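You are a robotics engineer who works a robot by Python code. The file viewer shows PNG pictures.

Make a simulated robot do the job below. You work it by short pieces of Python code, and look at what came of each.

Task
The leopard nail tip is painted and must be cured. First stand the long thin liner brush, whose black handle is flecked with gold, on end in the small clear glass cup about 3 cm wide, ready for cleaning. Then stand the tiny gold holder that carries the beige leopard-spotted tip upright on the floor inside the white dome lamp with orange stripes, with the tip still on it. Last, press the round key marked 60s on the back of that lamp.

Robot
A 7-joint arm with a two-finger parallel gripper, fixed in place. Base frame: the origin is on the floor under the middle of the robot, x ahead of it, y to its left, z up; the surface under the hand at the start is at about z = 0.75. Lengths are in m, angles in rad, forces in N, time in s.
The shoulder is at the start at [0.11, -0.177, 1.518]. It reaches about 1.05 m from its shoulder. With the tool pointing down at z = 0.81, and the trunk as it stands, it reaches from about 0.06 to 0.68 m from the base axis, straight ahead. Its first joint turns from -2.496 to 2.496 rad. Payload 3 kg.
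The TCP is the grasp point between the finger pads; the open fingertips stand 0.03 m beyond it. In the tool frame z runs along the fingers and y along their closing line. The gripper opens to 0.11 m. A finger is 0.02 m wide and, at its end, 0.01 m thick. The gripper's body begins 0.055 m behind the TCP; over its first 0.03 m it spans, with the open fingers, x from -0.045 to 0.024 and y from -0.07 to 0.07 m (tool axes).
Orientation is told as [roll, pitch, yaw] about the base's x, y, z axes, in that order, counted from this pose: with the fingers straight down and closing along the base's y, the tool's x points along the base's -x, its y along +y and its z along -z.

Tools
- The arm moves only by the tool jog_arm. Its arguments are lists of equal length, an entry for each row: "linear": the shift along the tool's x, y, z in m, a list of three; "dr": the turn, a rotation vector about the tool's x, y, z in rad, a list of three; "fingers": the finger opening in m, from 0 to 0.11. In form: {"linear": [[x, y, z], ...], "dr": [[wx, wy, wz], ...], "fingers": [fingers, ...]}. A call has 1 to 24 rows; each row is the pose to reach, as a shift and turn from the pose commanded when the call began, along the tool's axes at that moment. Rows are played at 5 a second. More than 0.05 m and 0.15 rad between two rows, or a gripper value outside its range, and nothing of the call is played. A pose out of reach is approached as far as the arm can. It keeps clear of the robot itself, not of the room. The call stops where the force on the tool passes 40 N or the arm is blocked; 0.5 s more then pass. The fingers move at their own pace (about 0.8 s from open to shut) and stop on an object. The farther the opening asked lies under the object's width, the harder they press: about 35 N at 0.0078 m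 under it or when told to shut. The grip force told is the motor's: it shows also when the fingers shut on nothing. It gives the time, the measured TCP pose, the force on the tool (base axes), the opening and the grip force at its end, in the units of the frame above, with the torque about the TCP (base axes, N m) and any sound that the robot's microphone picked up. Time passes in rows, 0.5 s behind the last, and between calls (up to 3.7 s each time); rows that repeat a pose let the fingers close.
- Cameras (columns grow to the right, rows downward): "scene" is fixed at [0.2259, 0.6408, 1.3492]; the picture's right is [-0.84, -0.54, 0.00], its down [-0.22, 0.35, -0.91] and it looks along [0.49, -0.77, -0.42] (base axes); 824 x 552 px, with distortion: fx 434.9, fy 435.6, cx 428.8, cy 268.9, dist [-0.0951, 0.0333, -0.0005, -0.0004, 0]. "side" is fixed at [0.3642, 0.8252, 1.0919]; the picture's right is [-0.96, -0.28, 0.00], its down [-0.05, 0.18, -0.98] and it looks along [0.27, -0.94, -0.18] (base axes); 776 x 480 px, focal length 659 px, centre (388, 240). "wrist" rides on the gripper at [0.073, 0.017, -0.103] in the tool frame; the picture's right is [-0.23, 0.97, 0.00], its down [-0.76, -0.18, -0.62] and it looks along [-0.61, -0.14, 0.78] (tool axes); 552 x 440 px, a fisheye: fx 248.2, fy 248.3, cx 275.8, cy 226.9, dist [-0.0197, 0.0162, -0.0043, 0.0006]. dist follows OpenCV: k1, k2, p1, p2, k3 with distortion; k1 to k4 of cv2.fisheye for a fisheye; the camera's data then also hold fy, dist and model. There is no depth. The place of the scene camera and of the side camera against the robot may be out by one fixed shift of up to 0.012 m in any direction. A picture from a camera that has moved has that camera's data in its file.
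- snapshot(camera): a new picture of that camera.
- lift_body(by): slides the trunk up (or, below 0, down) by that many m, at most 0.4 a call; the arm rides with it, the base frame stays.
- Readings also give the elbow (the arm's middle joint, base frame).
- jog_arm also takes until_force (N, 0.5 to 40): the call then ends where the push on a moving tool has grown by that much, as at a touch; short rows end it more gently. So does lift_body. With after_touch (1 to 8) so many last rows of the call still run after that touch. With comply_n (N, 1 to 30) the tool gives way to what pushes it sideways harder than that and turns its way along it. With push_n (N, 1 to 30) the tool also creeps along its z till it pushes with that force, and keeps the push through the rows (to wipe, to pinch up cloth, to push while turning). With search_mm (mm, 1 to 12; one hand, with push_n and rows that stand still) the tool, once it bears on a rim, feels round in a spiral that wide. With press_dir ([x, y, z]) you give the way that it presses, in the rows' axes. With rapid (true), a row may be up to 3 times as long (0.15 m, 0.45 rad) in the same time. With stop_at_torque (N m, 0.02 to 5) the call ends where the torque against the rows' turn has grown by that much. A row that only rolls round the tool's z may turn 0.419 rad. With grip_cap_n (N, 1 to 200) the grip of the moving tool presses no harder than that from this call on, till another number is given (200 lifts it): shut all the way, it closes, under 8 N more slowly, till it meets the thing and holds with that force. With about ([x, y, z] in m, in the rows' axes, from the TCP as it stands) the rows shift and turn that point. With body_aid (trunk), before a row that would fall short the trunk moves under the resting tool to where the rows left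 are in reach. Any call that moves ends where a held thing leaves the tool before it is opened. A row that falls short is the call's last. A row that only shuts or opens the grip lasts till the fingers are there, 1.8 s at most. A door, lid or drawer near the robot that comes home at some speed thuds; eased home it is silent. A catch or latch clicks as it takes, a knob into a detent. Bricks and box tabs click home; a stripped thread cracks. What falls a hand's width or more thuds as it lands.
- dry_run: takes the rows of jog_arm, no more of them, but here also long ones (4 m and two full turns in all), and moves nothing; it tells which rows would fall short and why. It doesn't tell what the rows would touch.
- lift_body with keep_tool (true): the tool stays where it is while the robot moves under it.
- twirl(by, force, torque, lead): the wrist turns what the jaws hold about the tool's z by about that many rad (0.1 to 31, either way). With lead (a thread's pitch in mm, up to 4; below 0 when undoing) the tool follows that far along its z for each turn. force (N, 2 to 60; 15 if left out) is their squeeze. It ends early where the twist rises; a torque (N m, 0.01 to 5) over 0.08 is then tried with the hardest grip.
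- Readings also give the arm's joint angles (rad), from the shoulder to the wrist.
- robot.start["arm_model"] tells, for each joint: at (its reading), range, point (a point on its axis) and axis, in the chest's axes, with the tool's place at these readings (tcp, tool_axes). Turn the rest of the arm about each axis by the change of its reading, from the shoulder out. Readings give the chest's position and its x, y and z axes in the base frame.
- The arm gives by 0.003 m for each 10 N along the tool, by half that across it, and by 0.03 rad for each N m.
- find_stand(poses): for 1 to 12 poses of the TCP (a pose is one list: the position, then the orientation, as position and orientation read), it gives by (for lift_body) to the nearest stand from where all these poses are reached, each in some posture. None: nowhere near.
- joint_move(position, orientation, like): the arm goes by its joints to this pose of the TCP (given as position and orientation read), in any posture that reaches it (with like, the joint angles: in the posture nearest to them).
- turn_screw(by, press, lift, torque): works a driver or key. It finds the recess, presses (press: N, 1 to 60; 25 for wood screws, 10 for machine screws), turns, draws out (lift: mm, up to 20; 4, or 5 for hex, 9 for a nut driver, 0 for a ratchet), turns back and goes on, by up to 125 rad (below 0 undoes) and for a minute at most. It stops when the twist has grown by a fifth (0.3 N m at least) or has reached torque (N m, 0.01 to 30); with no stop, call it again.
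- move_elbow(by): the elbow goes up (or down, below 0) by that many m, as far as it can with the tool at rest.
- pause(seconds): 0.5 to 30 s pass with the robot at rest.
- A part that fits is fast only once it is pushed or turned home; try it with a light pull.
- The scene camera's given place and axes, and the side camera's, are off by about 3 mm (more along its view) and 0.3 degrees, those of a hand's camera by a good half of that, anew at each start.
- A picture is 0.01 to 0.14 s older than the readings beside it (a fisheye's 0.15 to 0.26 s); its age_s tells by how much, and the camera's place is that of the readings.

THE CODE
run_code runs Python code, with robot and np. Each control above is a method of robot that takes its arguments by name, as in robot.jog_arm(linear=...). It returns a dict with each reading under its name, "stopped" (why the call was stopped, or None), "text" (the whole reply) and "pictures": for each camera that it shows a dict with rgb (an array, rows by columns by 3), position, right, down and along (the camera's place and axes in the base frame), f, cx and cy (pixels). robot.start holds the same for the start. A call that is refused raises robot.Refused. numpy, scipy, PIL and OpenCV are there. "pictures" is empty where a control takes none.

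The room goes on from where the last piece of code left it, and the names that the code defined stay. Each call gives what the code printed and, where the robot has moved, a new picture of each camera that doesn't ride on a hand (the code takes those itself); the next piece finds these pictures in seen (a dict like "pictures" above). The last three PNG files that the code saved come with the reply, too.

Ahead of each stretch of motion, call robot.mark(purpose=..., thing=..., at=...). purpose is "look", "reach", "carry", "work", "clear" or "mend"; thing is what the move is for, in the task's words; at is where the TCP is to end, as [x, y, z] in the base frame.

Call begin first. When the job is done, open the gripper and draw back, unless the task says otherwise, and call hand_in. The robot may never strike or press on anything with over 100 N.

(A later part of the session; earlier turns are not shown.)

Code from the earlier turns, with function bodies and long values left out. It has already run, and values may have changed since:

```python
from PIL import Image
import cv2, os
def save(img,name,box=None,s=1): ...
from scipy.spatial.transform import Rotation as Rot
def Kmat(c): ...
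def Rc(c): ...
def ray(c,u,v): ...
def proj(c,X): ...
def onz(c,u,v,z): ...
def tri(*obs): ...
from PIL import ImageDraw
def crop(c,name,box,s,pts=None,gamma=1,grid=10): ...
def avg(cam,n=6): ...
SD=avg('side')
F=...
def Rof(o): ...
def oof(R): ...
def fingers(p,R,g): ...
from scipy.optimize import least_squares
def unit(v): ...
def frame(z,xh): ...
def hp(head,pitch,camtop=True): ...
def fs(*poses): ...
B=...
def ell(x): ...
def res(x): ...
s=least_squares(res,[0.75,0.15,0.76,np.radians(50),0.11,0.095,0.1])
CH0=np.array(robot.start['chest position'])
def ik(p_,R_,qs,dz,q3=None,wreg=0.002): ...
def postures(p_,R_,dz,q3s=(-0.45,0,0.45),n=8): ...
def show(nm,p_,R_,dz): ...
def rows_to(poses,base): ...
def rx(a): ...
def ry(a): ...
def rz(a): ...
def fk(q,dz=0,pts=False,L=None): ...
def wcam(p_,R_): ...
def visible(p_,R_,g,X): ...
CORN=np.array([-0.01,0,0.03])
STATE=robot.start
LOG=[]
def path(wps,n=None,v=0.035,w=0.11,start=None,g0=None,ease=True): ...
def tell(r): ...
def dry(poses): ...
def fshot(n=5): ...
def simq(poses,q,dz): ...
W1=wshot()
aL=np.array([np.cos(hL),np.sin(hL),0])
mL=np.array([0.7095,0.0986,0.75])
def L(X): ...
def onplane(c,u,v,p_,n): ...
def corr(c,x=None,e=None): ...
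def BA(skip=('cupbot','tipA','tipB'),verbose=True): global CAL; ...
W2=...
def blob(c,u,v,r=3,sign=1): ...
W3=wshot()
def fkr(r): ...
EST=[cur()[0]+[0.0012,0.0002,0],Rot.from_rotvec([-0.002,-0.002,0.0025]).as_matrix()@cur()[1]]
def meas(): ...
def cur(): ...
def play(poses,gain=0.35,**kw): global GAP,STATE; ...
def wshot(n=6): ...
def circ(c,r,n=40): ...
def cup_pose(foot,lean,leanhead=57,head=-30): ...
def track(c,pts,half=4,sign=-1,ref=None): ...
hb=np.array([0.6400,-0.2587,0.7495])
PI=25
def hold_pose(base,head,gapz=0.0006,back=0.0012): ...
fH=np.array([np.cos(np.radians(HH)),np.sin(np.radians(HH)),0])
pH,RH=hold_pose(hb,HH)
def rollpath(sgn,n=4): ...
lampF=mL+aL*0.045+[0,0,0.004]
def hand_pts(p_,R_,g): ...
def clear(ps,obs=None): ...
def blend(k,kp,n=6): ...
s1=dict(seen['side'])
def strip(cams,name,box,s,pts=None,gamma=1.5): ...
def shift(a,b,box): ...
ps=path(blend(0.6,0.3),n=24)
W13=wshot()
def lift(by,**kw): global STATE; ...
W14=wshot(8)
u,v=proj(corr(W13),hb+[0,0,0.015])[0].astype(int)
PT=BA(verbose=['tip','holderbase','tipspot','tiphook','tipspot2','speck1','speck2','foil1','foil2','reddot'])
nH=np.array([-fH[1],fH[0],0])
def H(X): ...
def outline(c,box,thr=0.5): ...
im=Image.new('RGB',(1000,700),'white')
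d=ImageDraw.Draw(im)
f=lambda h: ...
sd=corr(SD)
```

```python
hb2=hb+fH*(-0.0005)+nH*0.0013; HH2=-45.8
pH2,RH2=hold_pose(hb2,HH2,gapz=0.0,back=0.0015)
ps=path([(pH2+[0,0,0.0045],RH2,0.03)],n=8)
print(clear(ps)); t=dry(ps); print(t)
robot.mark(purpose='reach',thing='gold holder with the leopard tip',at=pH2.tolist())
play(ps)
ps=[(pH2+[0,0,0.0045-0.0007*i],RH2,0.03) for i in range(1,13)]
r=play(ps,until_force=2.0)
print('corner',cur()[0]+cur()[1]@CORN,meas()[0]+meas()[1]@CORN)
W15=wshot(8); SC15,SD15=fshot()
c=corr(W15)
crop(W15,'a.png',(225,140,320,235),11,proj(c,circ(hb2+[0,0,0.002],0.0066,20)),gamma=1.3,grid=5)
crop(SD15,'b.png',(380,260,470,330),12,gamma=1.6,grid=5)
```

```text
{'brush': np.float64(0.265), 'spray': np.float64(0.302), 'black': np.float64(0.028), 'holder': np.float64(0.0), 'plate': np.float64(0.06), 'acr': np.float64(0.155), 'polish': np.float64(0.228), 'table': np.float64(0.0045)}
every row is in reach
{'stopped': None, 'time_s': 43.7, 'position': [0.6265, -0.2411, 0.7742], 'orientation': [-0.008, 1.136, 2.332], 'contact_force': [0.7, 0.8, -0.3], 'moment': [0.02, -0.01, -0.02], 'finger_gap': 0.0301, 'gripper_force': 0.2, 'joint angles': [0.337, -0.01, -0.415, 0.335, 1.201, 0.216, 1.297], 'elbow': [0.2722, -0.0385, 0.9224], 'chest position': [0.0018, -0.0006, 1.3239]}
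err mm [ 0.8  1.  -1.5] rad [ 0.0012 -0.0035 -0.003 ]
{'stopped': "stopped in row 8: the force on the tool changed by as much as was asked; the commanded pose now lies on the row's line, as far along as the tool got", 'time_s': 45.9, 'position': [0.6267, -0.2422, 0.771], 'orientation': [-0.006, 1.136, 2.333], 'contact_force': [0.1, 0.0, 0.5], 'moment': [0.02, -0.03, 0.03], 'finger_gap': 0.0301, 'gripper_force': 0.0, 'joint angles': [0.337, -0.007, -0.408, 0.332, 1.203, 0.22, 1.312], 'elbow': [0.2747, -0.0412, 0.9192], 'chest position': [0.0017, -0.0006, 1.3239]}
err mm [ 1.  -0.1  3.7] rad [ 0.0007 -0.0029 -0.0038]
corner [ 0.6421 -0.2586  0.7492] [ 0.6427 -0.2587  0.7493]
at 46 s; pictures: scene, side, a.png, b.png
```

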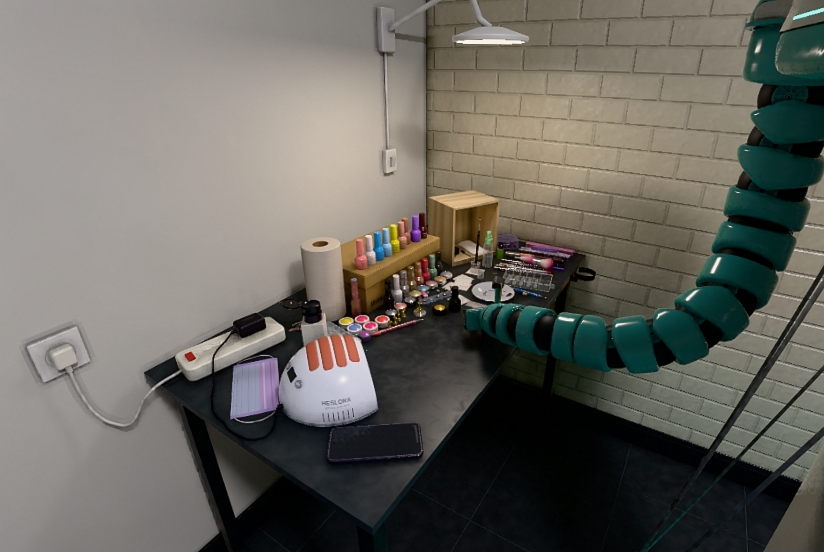

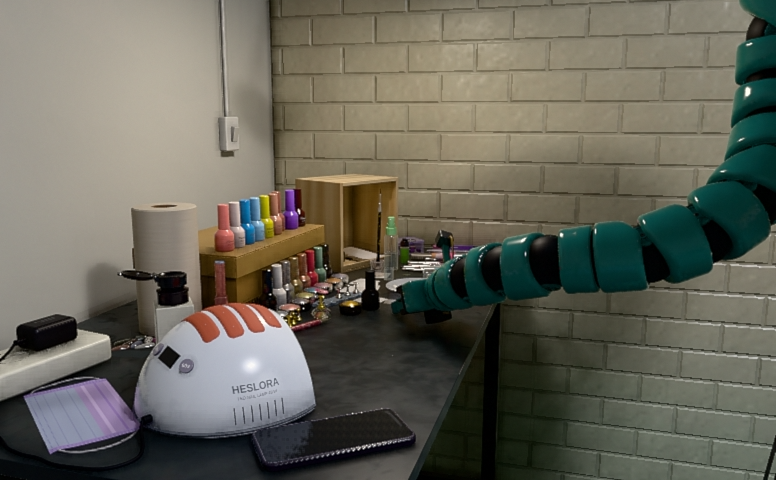

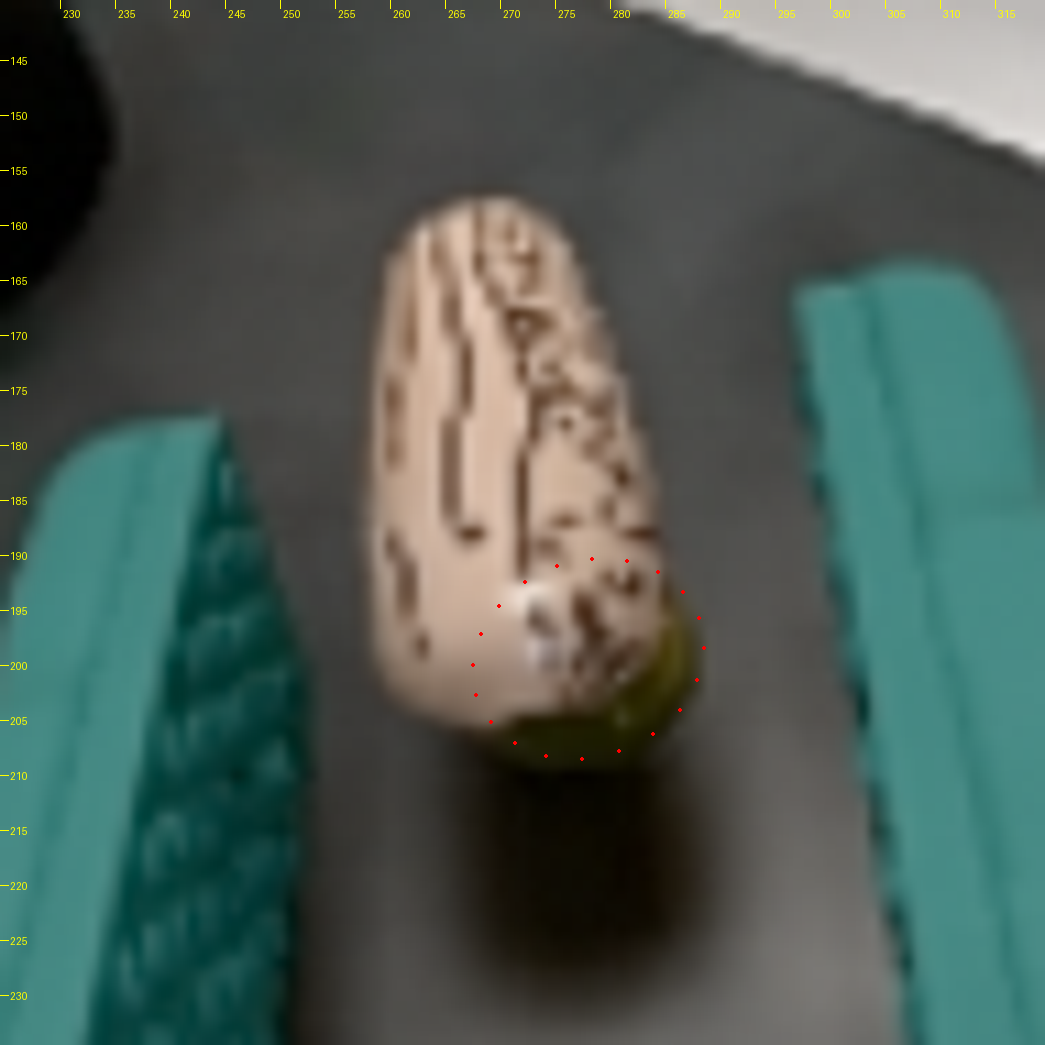

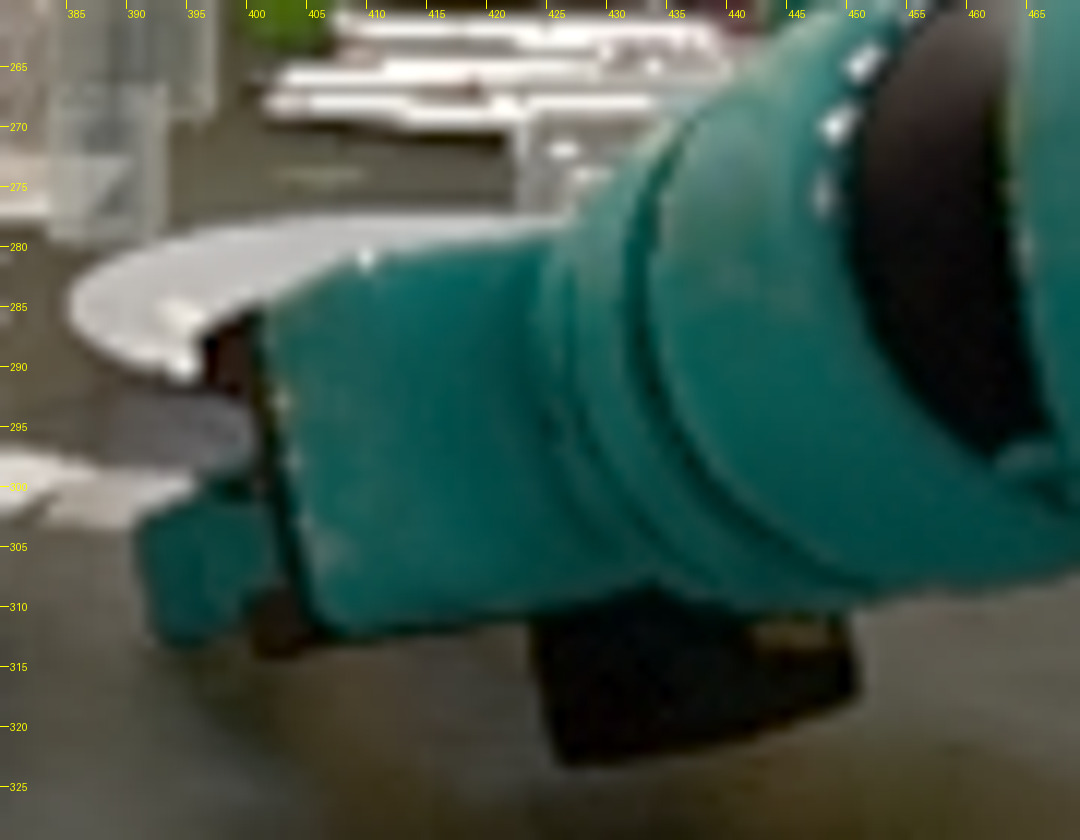

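```python
c=corr(W15); p_,R_=W15['tp'],W15['tR']
T=lambda X: np.round(R_.T@(X-p_)*1000,1)
for uv in [(244.7,177.3),(296.5,165.7),(239.5,205),(302.3,200)]: print('finger',T(onplane(c,*uv,p_+R_@[0.0095,0,0],R_[:,0])))
print('low corner',T(onplane(c,252.6,201,p_+R_@[-0.0095,0,0],R_[:,0])))
o=outline(c,(254,152,290,211),0.5)
fw=unit(R_[:,2]*[1,1,0]); cn=p_+R_@CORN
hs=np.array([[(X-cn)@fw,(X-cn)@R_[:,1]] for X in [onz(c,u,v,0.7685) for u,v in o]])*1000
from matplotlib.path import Path
for s_ in (-14,-12,-9,-6,-3,0,4,8,12):
    ys=[]
    for a,b in zip(hs,np.roll(hs,-1,0)):
        if (a[0]-s_)*(b[0]-s_)<0: ys.append(a[1]+(b[1]-a[1])*(s_-a[0])/(b[0]-a[0]))
    if len(ys)==2: print(s_,np.round(sorted(ys),1),'mid',round(np.mean(ys),1),'w',round(abs(ys[0]-ys[1]),1))
B=np.array([[(X-cn)@fw,(X-cn)@R_[:,1]] for X in [onz(c,*uv,0.7505) for uv in [(286.8,194),(288.6,199.5),(286.3,205),(282,208.5),(276,209.6),(271,208.3)]]])*1000
s=least_squares(lambda x:np.hypot(*(B-x[:2]).T)-x[2],[0,0,6.5]); print('base',s.x)
```

```text
finger [  9.5 -16.   29.9]
finger [ 9.5 15.6 30.8]
finger [  9.5 -15.3  -0.4]
finger [ 9.5 15.6 -6.9]
low corner [ -9.5 -16.7  32.6]
Traceback (most recent call last):
  File "code41", line 9, in <module>
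    from matplotlib.path import Path
ModuleNotFoundError: No module named 'matplotlib'
at 46 s; pictures: none, as the robot has not moved
```

```python
for s_ in (-14,-12,-9,-6,-3,0,4,8,12):
    ys=[]
    for a,b in zip(hs,np.roll(hs,-1,0)):
        if (a[0]-s_)*(b[0]-s_)<0: ys.append(a[1]+(b[1]-a[1])*(s_-a[0])/(b[0]-a[0]))
    if len(ys)==2: print(s_,np.round(sorted(ys),1),'mid',round(np.mean(ys),1),'w',round(abs(ys[0]-ys[1]),1))
B=np.array([[(X-cn)@fw,(X-cn)@R_[:,1]] for X in [onz(c,*uv,0.7505) for uv in [(286.8,194),(288.6,199.5),(286.3,205),(282,208.5),(276,209.6),(271,208.3)]]])*1000
s=least_squares(lambda x:np.hypot(*(B-x[:2]).T)-x[2],[0,0,6.5]); print('base',s.x)
crop(W15,'a.png',(255,180,300,220),22,gamma=2.2,grid=5)
```

```text
-14 [-2.7  1.4] mid -0.7 w 4.2
-12 [-5.8  4.4] mid -0.7 w 10.2
-9 [-7.4  5.8] mid -0.8 w 13.2
-6 [-7.6  6.1] mid -0.7 w 13.7
-3 [-7.6  6.1] mid -0.8 w 13.8
0 [-7.4  6. ] mid -0.7 w 13.4
4 [-7.1  5.5] mid -0.8 w 12.6
8 [-6.6  5. ] mid -0.8 w 11.5
12 [-5.9  4.3] mid -0.8 w 10.2
base [-1.6769 -0.1129  6.8827]
at 46 s; pictures: a.png
```

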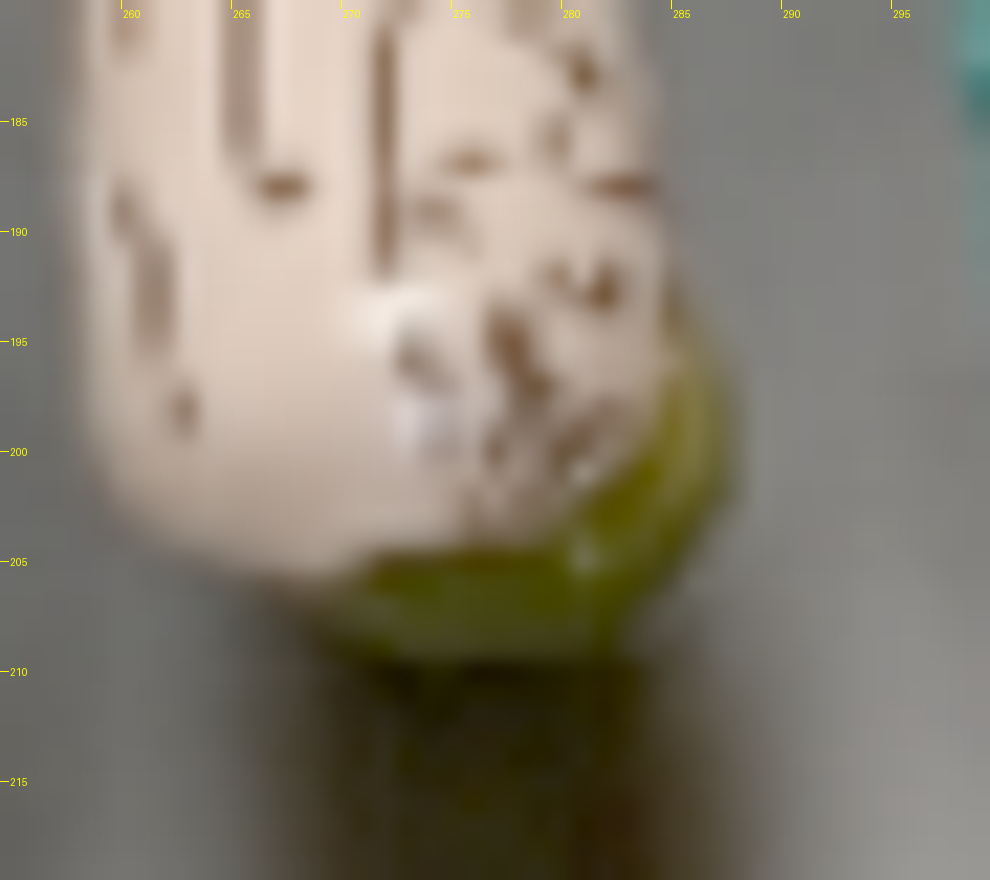

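```python
c_=cur(); d=c_[1]@np.array([0,-0.0003,0])+[0,0,0.0003]
ps=[(c_[0]+d,c_[1],0.02),(c_[0]+d,c_[1],0.0),(c_[0]+d,c_[1],0.0),(c_[0]+d,c_[1],0.0)]
r=play(ps,grip_cap_n=7,gain=0.2)
W16=wshot(6)
crop(W16,'a.png',(225,140,320,235),11,gamma=1.5,grid=5)
```

```text
{'stopped': None, 'time_s': 47.8, 'position': [0.6265, -0.2423, 0.771], 'orientation': [-0.003, 1.135, 2.34], 'contact_force': [0.4, -0.7, 0.1], 'moment': [-0.02, 0.02, -0.02], 'finger_gap': 0.0136, 'gripper_force': 4.6, 'joint angles': [0.335, -0.007, -0.408, 0.332, 1.201, 0.22, 1.314], 'elbow': [0.2747, -0.0412, 0.9192], 'chest position': [0.0018, -0.0006, 1.3239]}
err mm [ 0.2 -0.4 -0.3] rad [ 0.0005 -0.0013  0.0005]
at 48 s; pictures: scene, side, a.png
```

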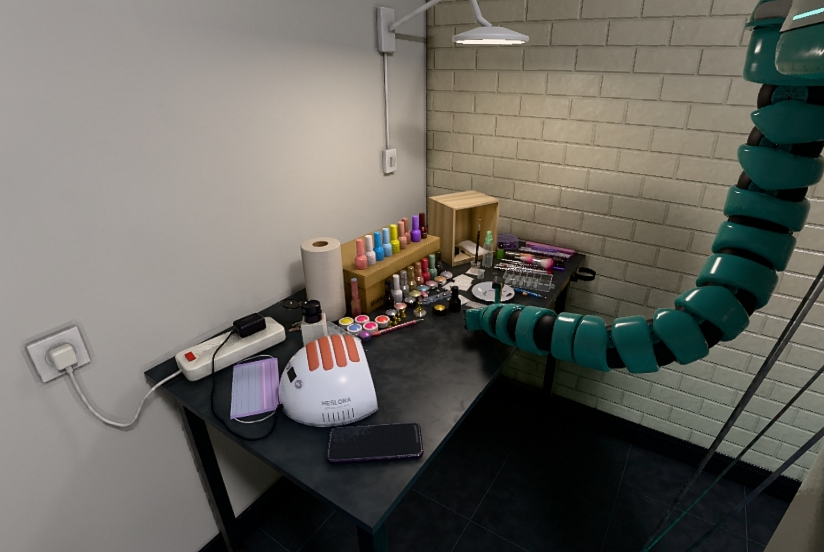

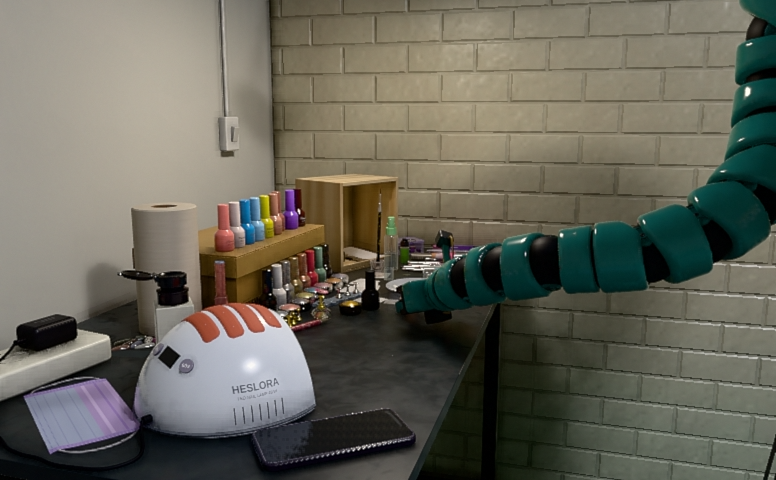

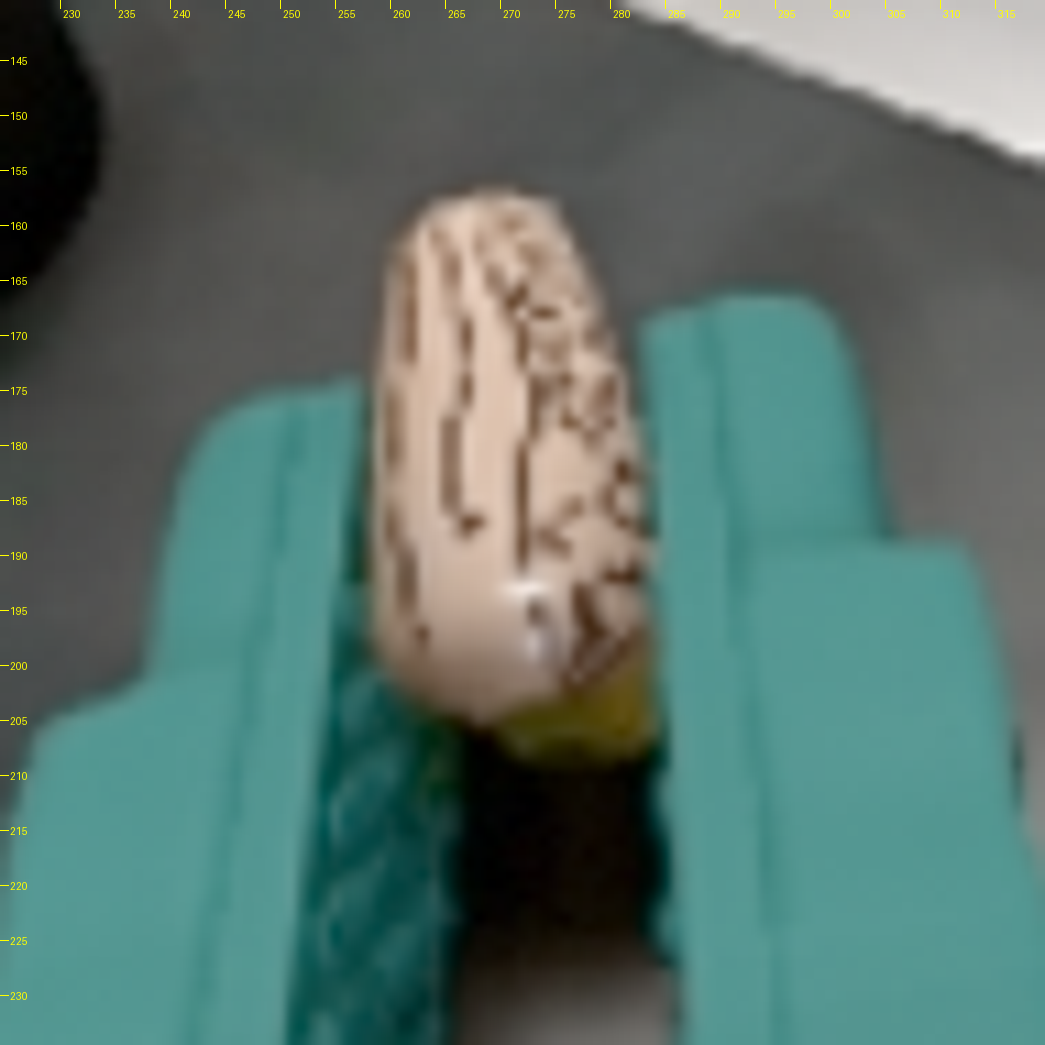

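```python
c_=cur()
r=play([(c_[0],c_[1],0.0)]*3,grip_cap_n=14,gain=0.1)
W17=wshot(6)
strip([W16,W17],'a.png',(240,145,305,225),10,gamma=1.6)
```

```text
{'stopped': None, 'time_s': 48.5, 'position': [0.6268, -0.2423, 0.771], 'orientation': [-0.003, 1.135, 2.34], 'contact_force': [0.6, 0.0, -1.1], 'moment': [-0.02, 0.01, -0.01], 'finger_gap': 0.0133, 'gripper_force': 13.3, 'joint angles': [0.337, -0.007, -0.408, 0.33, 1.201, 0.22, 1.311], 'elbow': [0.2711, -0.0425, 0.9188], 'chest position': [0.0018, -0.0006, 1.3239]}
err mm [ 0.5 -0.3 -0.2] rad [ 0.0004 -0.001   0.0004]
at 49 s; pictures: scene, side, a.png
```

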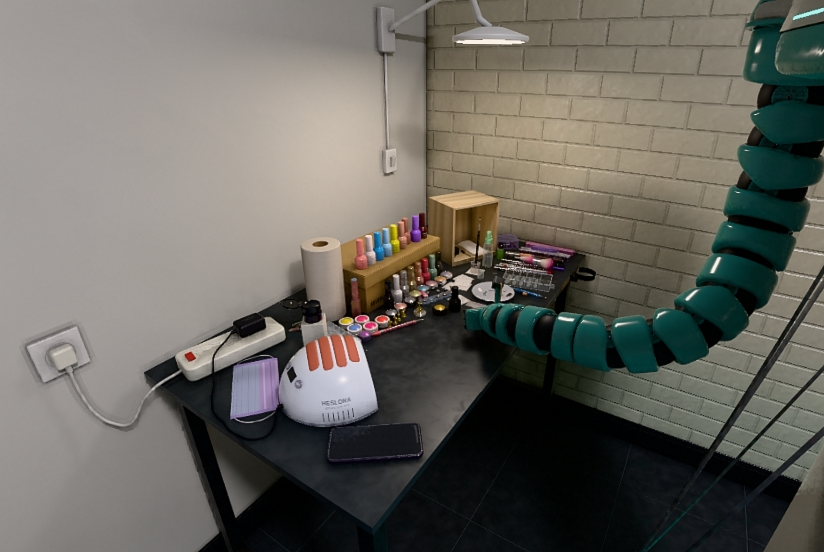

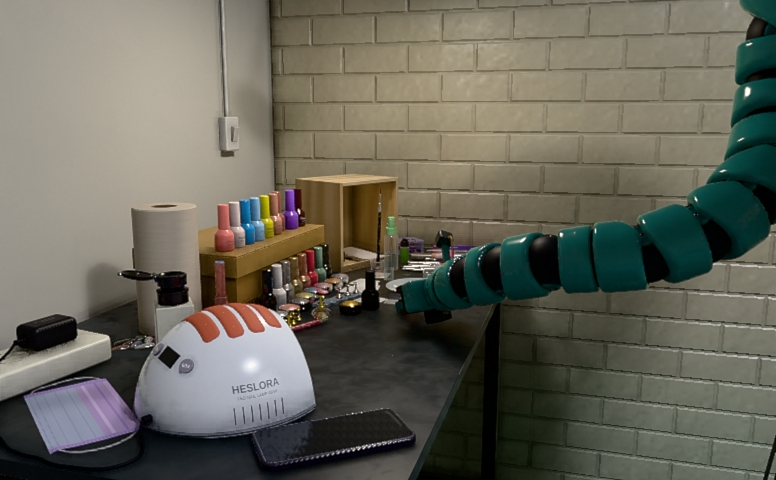

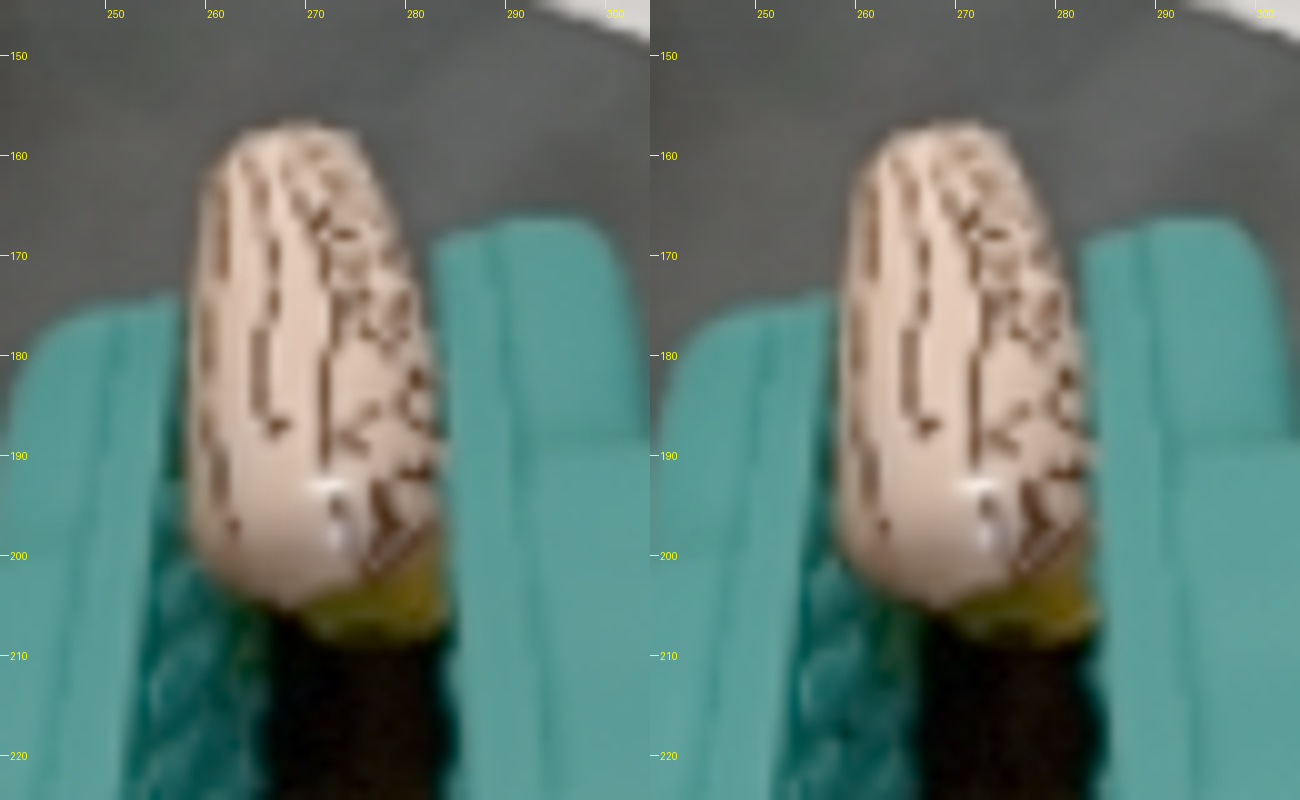

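```python
GR=cur()
holdT=GR[1].T@(np.array([hb2[0],hb2[1],0.7492])-GR[0]); print(holdT)
robot.mark(purpose='carry',thing='gold holder with the leopard tip into the lamp',at=hold_pose(lampF,51)[0].tolist())
r=play(path([(GR[0]+[0,0,0.007],GR[1],0.0)],n=3),gain=0.25)
W18=wshot(6)
strip([W17,W18],'a.png',(240,145,305,240),10,gamma=1.6)
print(shift(W17,W18,(268,200,284,211)),shift(W17,W18,(260,160,280,195)))
```

```text
[-0.0111  0.0005  0.0284]
{'stopped': None, 'time_s': 49.4, 'position': [0.6254, -0.2434, 0.7793], 'orientation': [-0.003, 1.133, 2.34], 'contact_force': [-0.4, 0.5, -0.8], 'moment': [-0.01, -0.01, -0.03], 'finger_gap': 0.0133, 'gripper_force': 13.4, 'joint angles': [0.34, -0.012, -0.424, 0.337, 1.197, 0.216, 1.278], 'elbow': [0.2708, -0.0363, 0.9254], 'chest position': [0.0018, -0.0006, 1.3239]}
err mm [-1.  -1.4  1.1] rad [0.0018 0.0005 0.0004]
[-0.1   0.12] [ 0.01 -0.02]
at 49 s; pictures: scene, side, a.png
```

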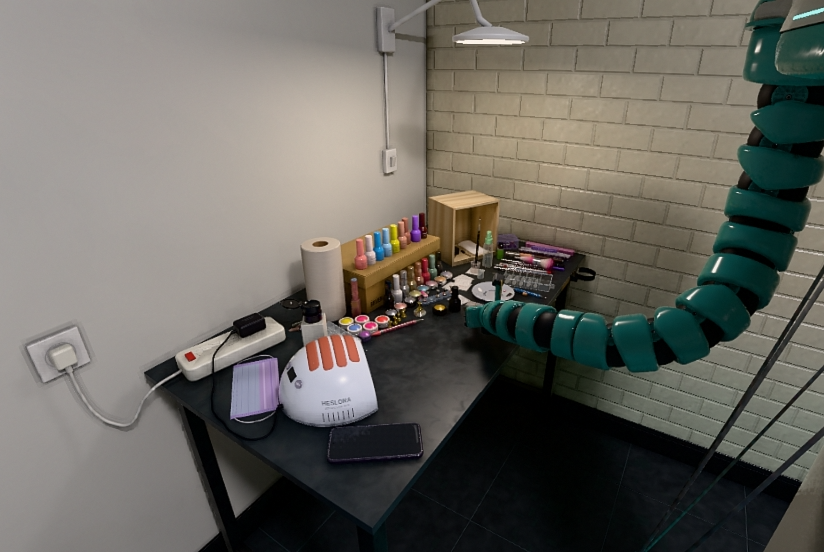

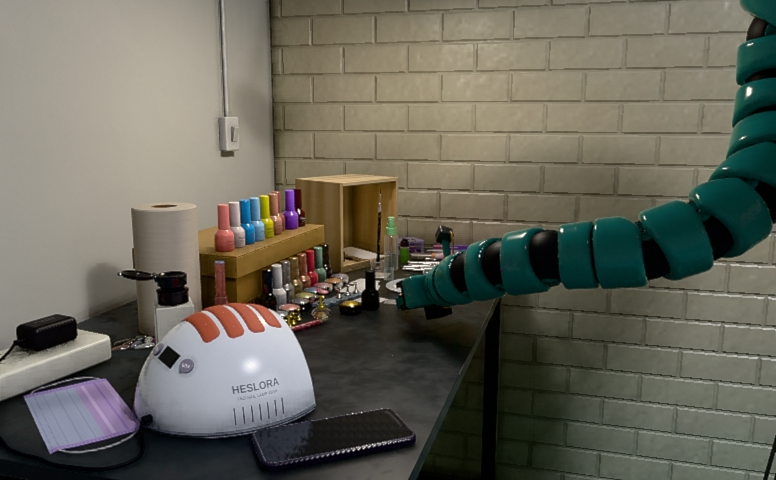

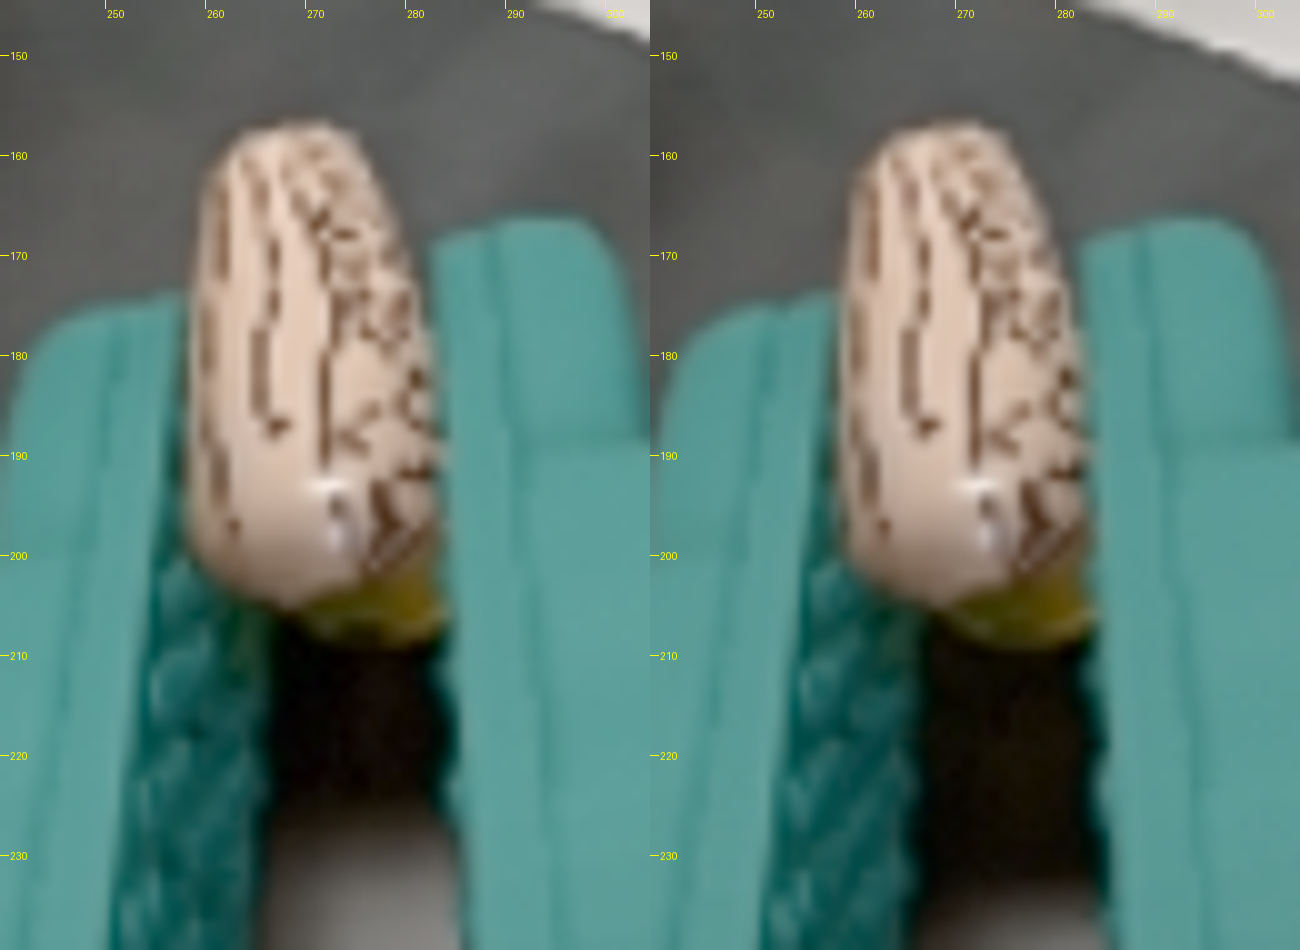

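```python
def hpose(base,head):
    R_=rz(np.radians(head-HH2))@hp(HH2,PI); return np.array(base)-R_@holdT,R_
front=mL-aL*0.04+[0,0,0.014]
wps=[(*hpose([0.637,-0.243,0.772],-41),0),(*hpose([0.637,-0.11,0.782],3),0),(*hpose(mL-aL*0.075+[0.004,-0.008,0.019],44),0),(*hpose(front,51),0)]
ps=path(wps,n=22,v=0.025,w=0.1)
OB2={'black':(0.708,-0.264,0.818,0.016),'jar':(0.722,-0.22,0.772,0.019),'crystal':(0.755,-0.165,0.795,0.018),'pen':(0.735,-0.14,0.76,0.01),'purple':(0.775,-0.01,0.77,0.016),'lampL':(0.648,0.152,0.8,0.005),'lampR':(0.773,0.047,0.8,0.005)}
t=dry(ps+[(*hpose(lampF,51),0)]); print(t,clear(ps,OB2))
for (a,b,g),(q,e) in list(zip(ps,simq(ps,np.array(STATE['joint angles']),STATE['chest position'][2]-CH0[2])))[::2]: print(a+b@holdT,np.round(q,2),round(e,4),np.round(np.degrees(np.arcsin(-b[2,2])),1))
if t.startswith('every'):
    play(ps)
    W19=wshot(8); SC19,SD19=fshot()
    crop(W19,'a.png',(0,0,552,440),2,grid=50,gamma=1.1)
    crop(W19,'b.png',(130,20,420,250),4,grid=20,gamma=1.0)
```

```text
would fall short: row 11, 12, 13, 14, 15, 16, 17, 18, 19, 20, 21, 22, 23 (row 11: joint 5 at its end (1 is at the shoulder); short by 0.005 m and 0.035 rad; another posture of the arm reaches the last pose; with body_aid the robot looks for a place from which the rows are in reach) {'black': np.float64(0.035), 'jar': np.float64(0.053), 'crystal': np.float64(0.093), 'pen': np.float64(0.088), 'purple': np.float64(0.079), 'lampL': np.float64(0.069), 'lampR': np.float64(0.069), 'table': np.float64(0.0091)}
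[ 0.64   -0.2561  0.7583] [ 0.34 -0.01 -0.43  0.34  1.2   0.21  1.26] 0.0 25.0
[ 0.637  -0.2428  0.7722] [ 0.34 -0.03 -0.47  0.37  1.23  0.17  1.11] 0.0 25.0
[ 0.6331 -0.2166  0.7902] [ 0.36 -0.08 -0.56  0.4   1.42  0.09  0.67] 0.0001 25.0
[ 0.632  -0.1813  0.7967] [ 0.11 -0.06 -0.42  0.46  2.21  0.14  0.12] 0.0001 25.0
[ 0.634  -0.1453  0.7908] [-0.   -0.06 -0.28  0.48  2.64  0.18 -0.06] 0.0 25.0
[ 0.6371 -0.1082  0.7816] [-0.36 -0.06  0.16  0.48  2.86  0.24  0.66] 0.0027 25.0
[ 0.6405 -0.0693  0.7764] [-0.87 -0.13  0.57  0.42  2.86  0.21  1.64] 0.0143 25.0
[ 0.6466 -0.0283  0.7737] [-1.01 -0.14  0.63  0.37  2.86  0.12  1.75] 0.0072 25.0
[0.659  0.0147 0.7708] [-1.14 -0.12  0.63  0.31  2.86  0.02  1.71] 0.0005 25.0
[0.6741 0.0482 0.7669] [-1.24 -0.08  0.6   0.24  2.81 -0.06  1.65] 0.0 25.0
[0.6832 0.0654 0.7643] [-1.3  -0.05  0.59  0.2   2.78 -0.11  1.61] 0.0 25.0
at 49 s; pictures: scene, side
```

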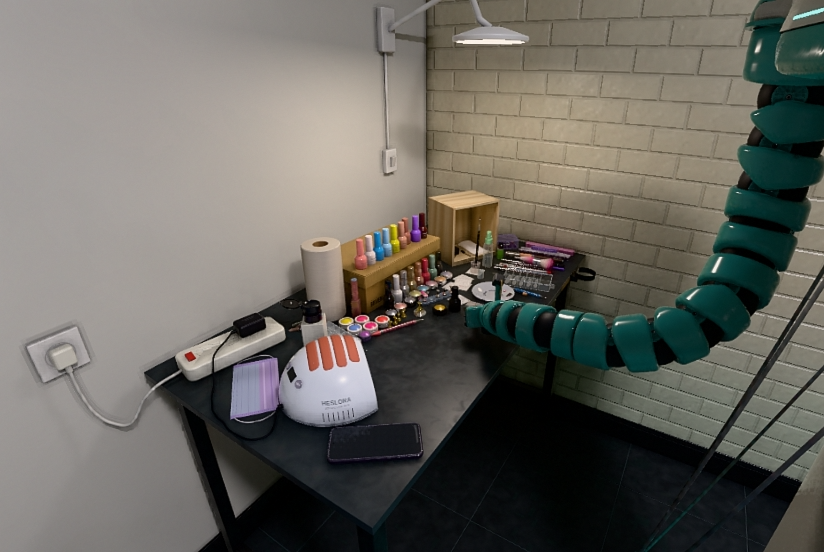

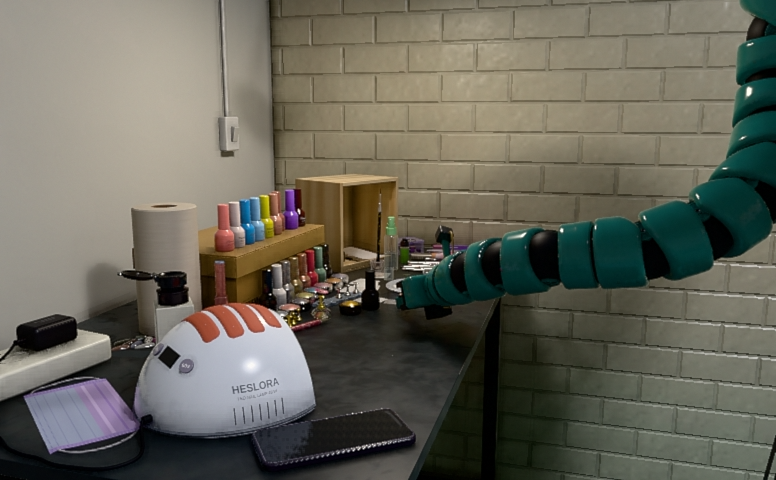

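```python
def hpose(base,head,pitch=PI):
    R_=hp(head,pitch); return np.array(base)-R_@holdT,R_
qn=np.array(STATE['joint angles']); dzn=STATE['chest position'][2]-CH0[2]
res_=[]
for zc,pm in ((0.765,25),(0.77,21),(0.775,17),(0.782,13)):
  for h1,h2 in ((-35,5),(-25,15),(-42,-15)):
    for xm in (0.64,0.665):
        wps=[(*hpose([0.642+(xm-0.64)*0.2,-0.215,zc-0.002],h1,(pm+25)/2-1),0),(*hpose([xm,-0.11,zc],h2,pm),0),(*hpose(mL-aL*0.075+[0.004,-0.008,zc-0.752],44,(pm+50)/3),0),(*hpose(front,51),0)]
        ps=path(wps,n=22,v=0.025,w=0.1); o=simq(ps,qn,dzn); Q=np.array([qn]+[q for q,e in o]); cl=clear(ps,OB2)
        print(zc,pm,h1,h2,xm,np.round(Q[-1],2),'err',round(max(e for _,e in o),4),'step',np.round(np.abs(np.diff(Q,axis=0)).max(),2),'q5',Q[:,4].min().round(2),Q[:,4].max().round(2),'clr',cl['table'],min(v for k,v in cl.items() if k!='table'),dry(ps+[(*hpose(lampF,51),0)])[:30])
        res_.append(((zc,pm,h1,h2,xm),ps))
```

```text
0.765 25 -35 5 0.64 [-1.28 -0.04  0.58  0.19  2.72 -0.12  1.63] err 0.0095 step 0.67 q5 1.2 2.86 clr 0.0076 0.035 every row is in reach
0.765 25 -35 5 0.665 [-1.27 -0.04  0.58  0.2   2.71 -0.12  1.64] err 0.0111 step 0.76 q5 1.2 2.86 clr 0.0076 0.035 every row is in reach
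0.765 25 -25 15 0.64 [-1.29 -0.05  0.58  0.19  2.74 -0.12  1.62] err 0.0079 step 0.69 q5 1.2 2.86 clr 0.0074 0.035 every row is in reach
0.765 25 -25 15 0.665 [-1.28 -0.04  0.58  0.19  2.73 -0.12  1.63] err 0.0105 step 0.66 q5 1.2 2.86 clr 0.0074 0.035 every row is in reach
0.765 25 -42 -15 0.64 [-1.28 -0.04  0.58  0.19  2.72 -0.12  1.63] err 0.0105 step 0.75 q5 1.15 2.86 clr 0.0077 0.035 every row is in reach
0.765 25 -42 -15 0.665 [-1.28 -0.04  0.58  0.2   2.71 -0.12  1.64] err 0.0127 step 0.88 q5 1.15 2.86 clr 0.0077 0.035 every row is in reach
0.77 21 -35 5 0.64 [-1.32 -0.05  0.59  0.19  2.79 -0.12  1.59] err 0.0003 step 0.51 q5 1.2 2.86 clr 0.0079 0.035 every row is in reach
0.77 21 -35 5 0.665 [-1.32 -0.05  0.59  0.19  2.8  -0.12  1.59] err 0.0004 step 0.57 q5 1.2 2.86 clr 0.0079 0.035 every row is in reach
0.77 21 -25 15 0.64 [-1.32 -0.05  0.59  0.19  2.8  -0.12  1.59] err 0.0002 step 0.51 q5 1.2 2.86 clr 0.0076 0.035 every row is in reach
0.77 21 -25 15 0.665 [-1.32 -0.05  0.59  0.19  2.8  -0.12  1.59] err 0.0003 step 0.49 q5 1.2 2.86 clr 0.0076 0.035 every row is in reach
0.77 21 -42 -15 0.64 [ 0.71  0.   -0.5   0.28  0.16 -0.38  1.49] err 0.0002 step 0.42 q5 0.15 1.2 clr 0.008 0.035 every row is in reach
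0.77 21 -42 -15 0.665 [-1.32 -0.05  0.59  0.19  2.79 -0.12  1.6 ] err 0.0007 step 0.75 q5 1.11 2.86 clr 0.008 0.035 every row is in reach
0.775 17 -35 5 0.64 [ 0.53  0.03 -0.41  0.3   0.33 -0.38  1.61] err 0.0001 step 0.28 q5 0.33 1.21 clr 0.0081 0.035 every row is in reach
0.775 17 -35 5 0.665 [ 0.55  0.03 -0.42  0.3   0.31 -0.38  1.59] err 0.0001 step 0.26 q5 0.31 1.22 clr 0.0081 0.035 every row is in reach
0.775 17 -25 15 0.64 [-1.32 -0.05  0.59  0.19  2.8  -0.12  1.59] err 0.0002 step 0.42 q5 1.2 2.86 clr 0.0077 0.035 every row is in reach
0.775 17 -25 15 0.665 [-1.32 -0.05  0.59  0.19  2.8  -0.12  1.59] err 0.0002 step 0.43 q5 1.2 2.86 clr 0.0077 0.035 every row is in reach
0.775 17 -42 -15 0.64 [ 0.5   0.04 -0.39  0.31  0.36 -0.38  1.63] err 0.0001 step 0.26 q5 0.36 1.2 clr 0.0083 0.035 every row is in reach
0.775 17 -42 -15 0.665 [ 0.53  0.03 -0.41  0.3   0.33 -0.38  1.61] err 0.0001 step 0.3 q5 0.33 1.2 clr 0.0083 0.035 every row is in reach
0.782 13 -35 5 0.64 [ 0.32  0.06 -0.29  0.32  0.54 -0.36  1.75] err 0.0001 step 0.16 q5 0.54 1.2 clr 0.0084 0.035 every row is in reach
0.782 13 -35 5 0.665 [ 0.34  0.06 -0.3   0.32  0.52 -0.36  1.74] err 0.0001 step 0.16 q5 0.52 1.2 clr 0.0084 0.035 every row is in reach
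0.782 13 -25 15 0.64 [ 0.49  0.04 -0.39  0.31  0.37 -0.38  1.63] err 0.0002 step 0.31 q5 0.37 1.27 clr 0.008 0.035 every row is in reach
0.782 13 -25 15 0.665 [ 0.51  0.04 -0.4   0.31  0.35 -0.38  1.62] err 0.0002 step 0.35 q5 0.35 1.28 clr 0.008 0.035 every row is in reach
0.782 13 -42 -15 0.64 [ 0.29  0.06 -0.27  0.33  0.57 -0.36  1.77] err 0.0001 step 0.15 q5 0.57 1.2 clr 0.0087 0.035 every row is in reach
0.782 13 -42 -15 0.665 [ 0.31  0.06 -0.28  0.33  0.55 -0.36  1.76] err 0.0001 step 0.16 q5 0.55 1.2 clr 0.0087 0.035 every row is in reach
at 49 s; pictures: scene, side
```

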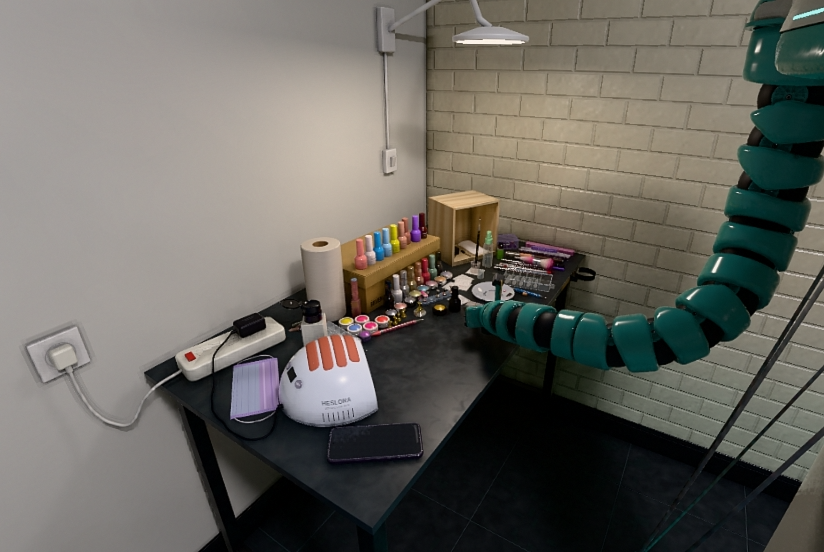

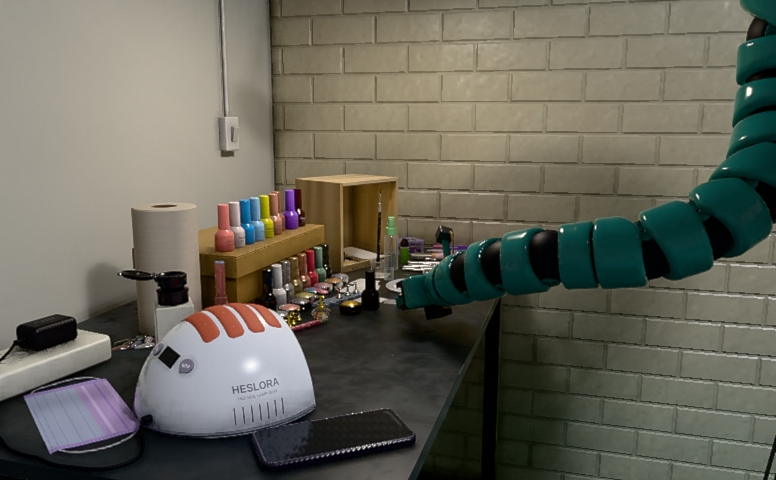

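```python
ps=dict(res_)[(0.782,13,-42,-15,0.64)]
print(min(hand_pts(a,b,g)[:,2].min() for a,b,g in ps[3:]))
play(ps)
W19=wshot(8); SC19,SD19=fshot()
crop(W19,'a.png',(0,0,552,440),2,grid=50,gamma=1.1)
crop(W19,'b.png',(130,20,420,250),4,grid=20,gamma=1.0)
print(shift(W17,W19,(268,198,284,206)),shift(W17,W19,(262,165,278,195)))
```

```text
0.764268754879619
{'stopped': None, 'time_s': 54.3, 'position': [0.6703, 0.0518, 0.7861], 'orientation': [0.003, 1.136, -2.252], 'contact_force': [0.5, 0.1, 0.8], 'moment': [-0.01, 0.02, 0.02], 'finger_gap': 0.0133, 'gripper_force': 14.2, 'joint angles': [0.469, 0.037, -0.38, 0.312, 0.384, -0.375, 1.644], 'elbow': [0.3223, -0.09, 0.9256], 'chest position': [0.0021, -0.0007, 1.3239]}
err mm [-0.4  0.3  0.1] rad [ 0.0004 -0.002  -0.0032]
[0.45 1.24] [-0.07 -0.09]
at 54 s; pictures: scene, side, a.png, b.png
```

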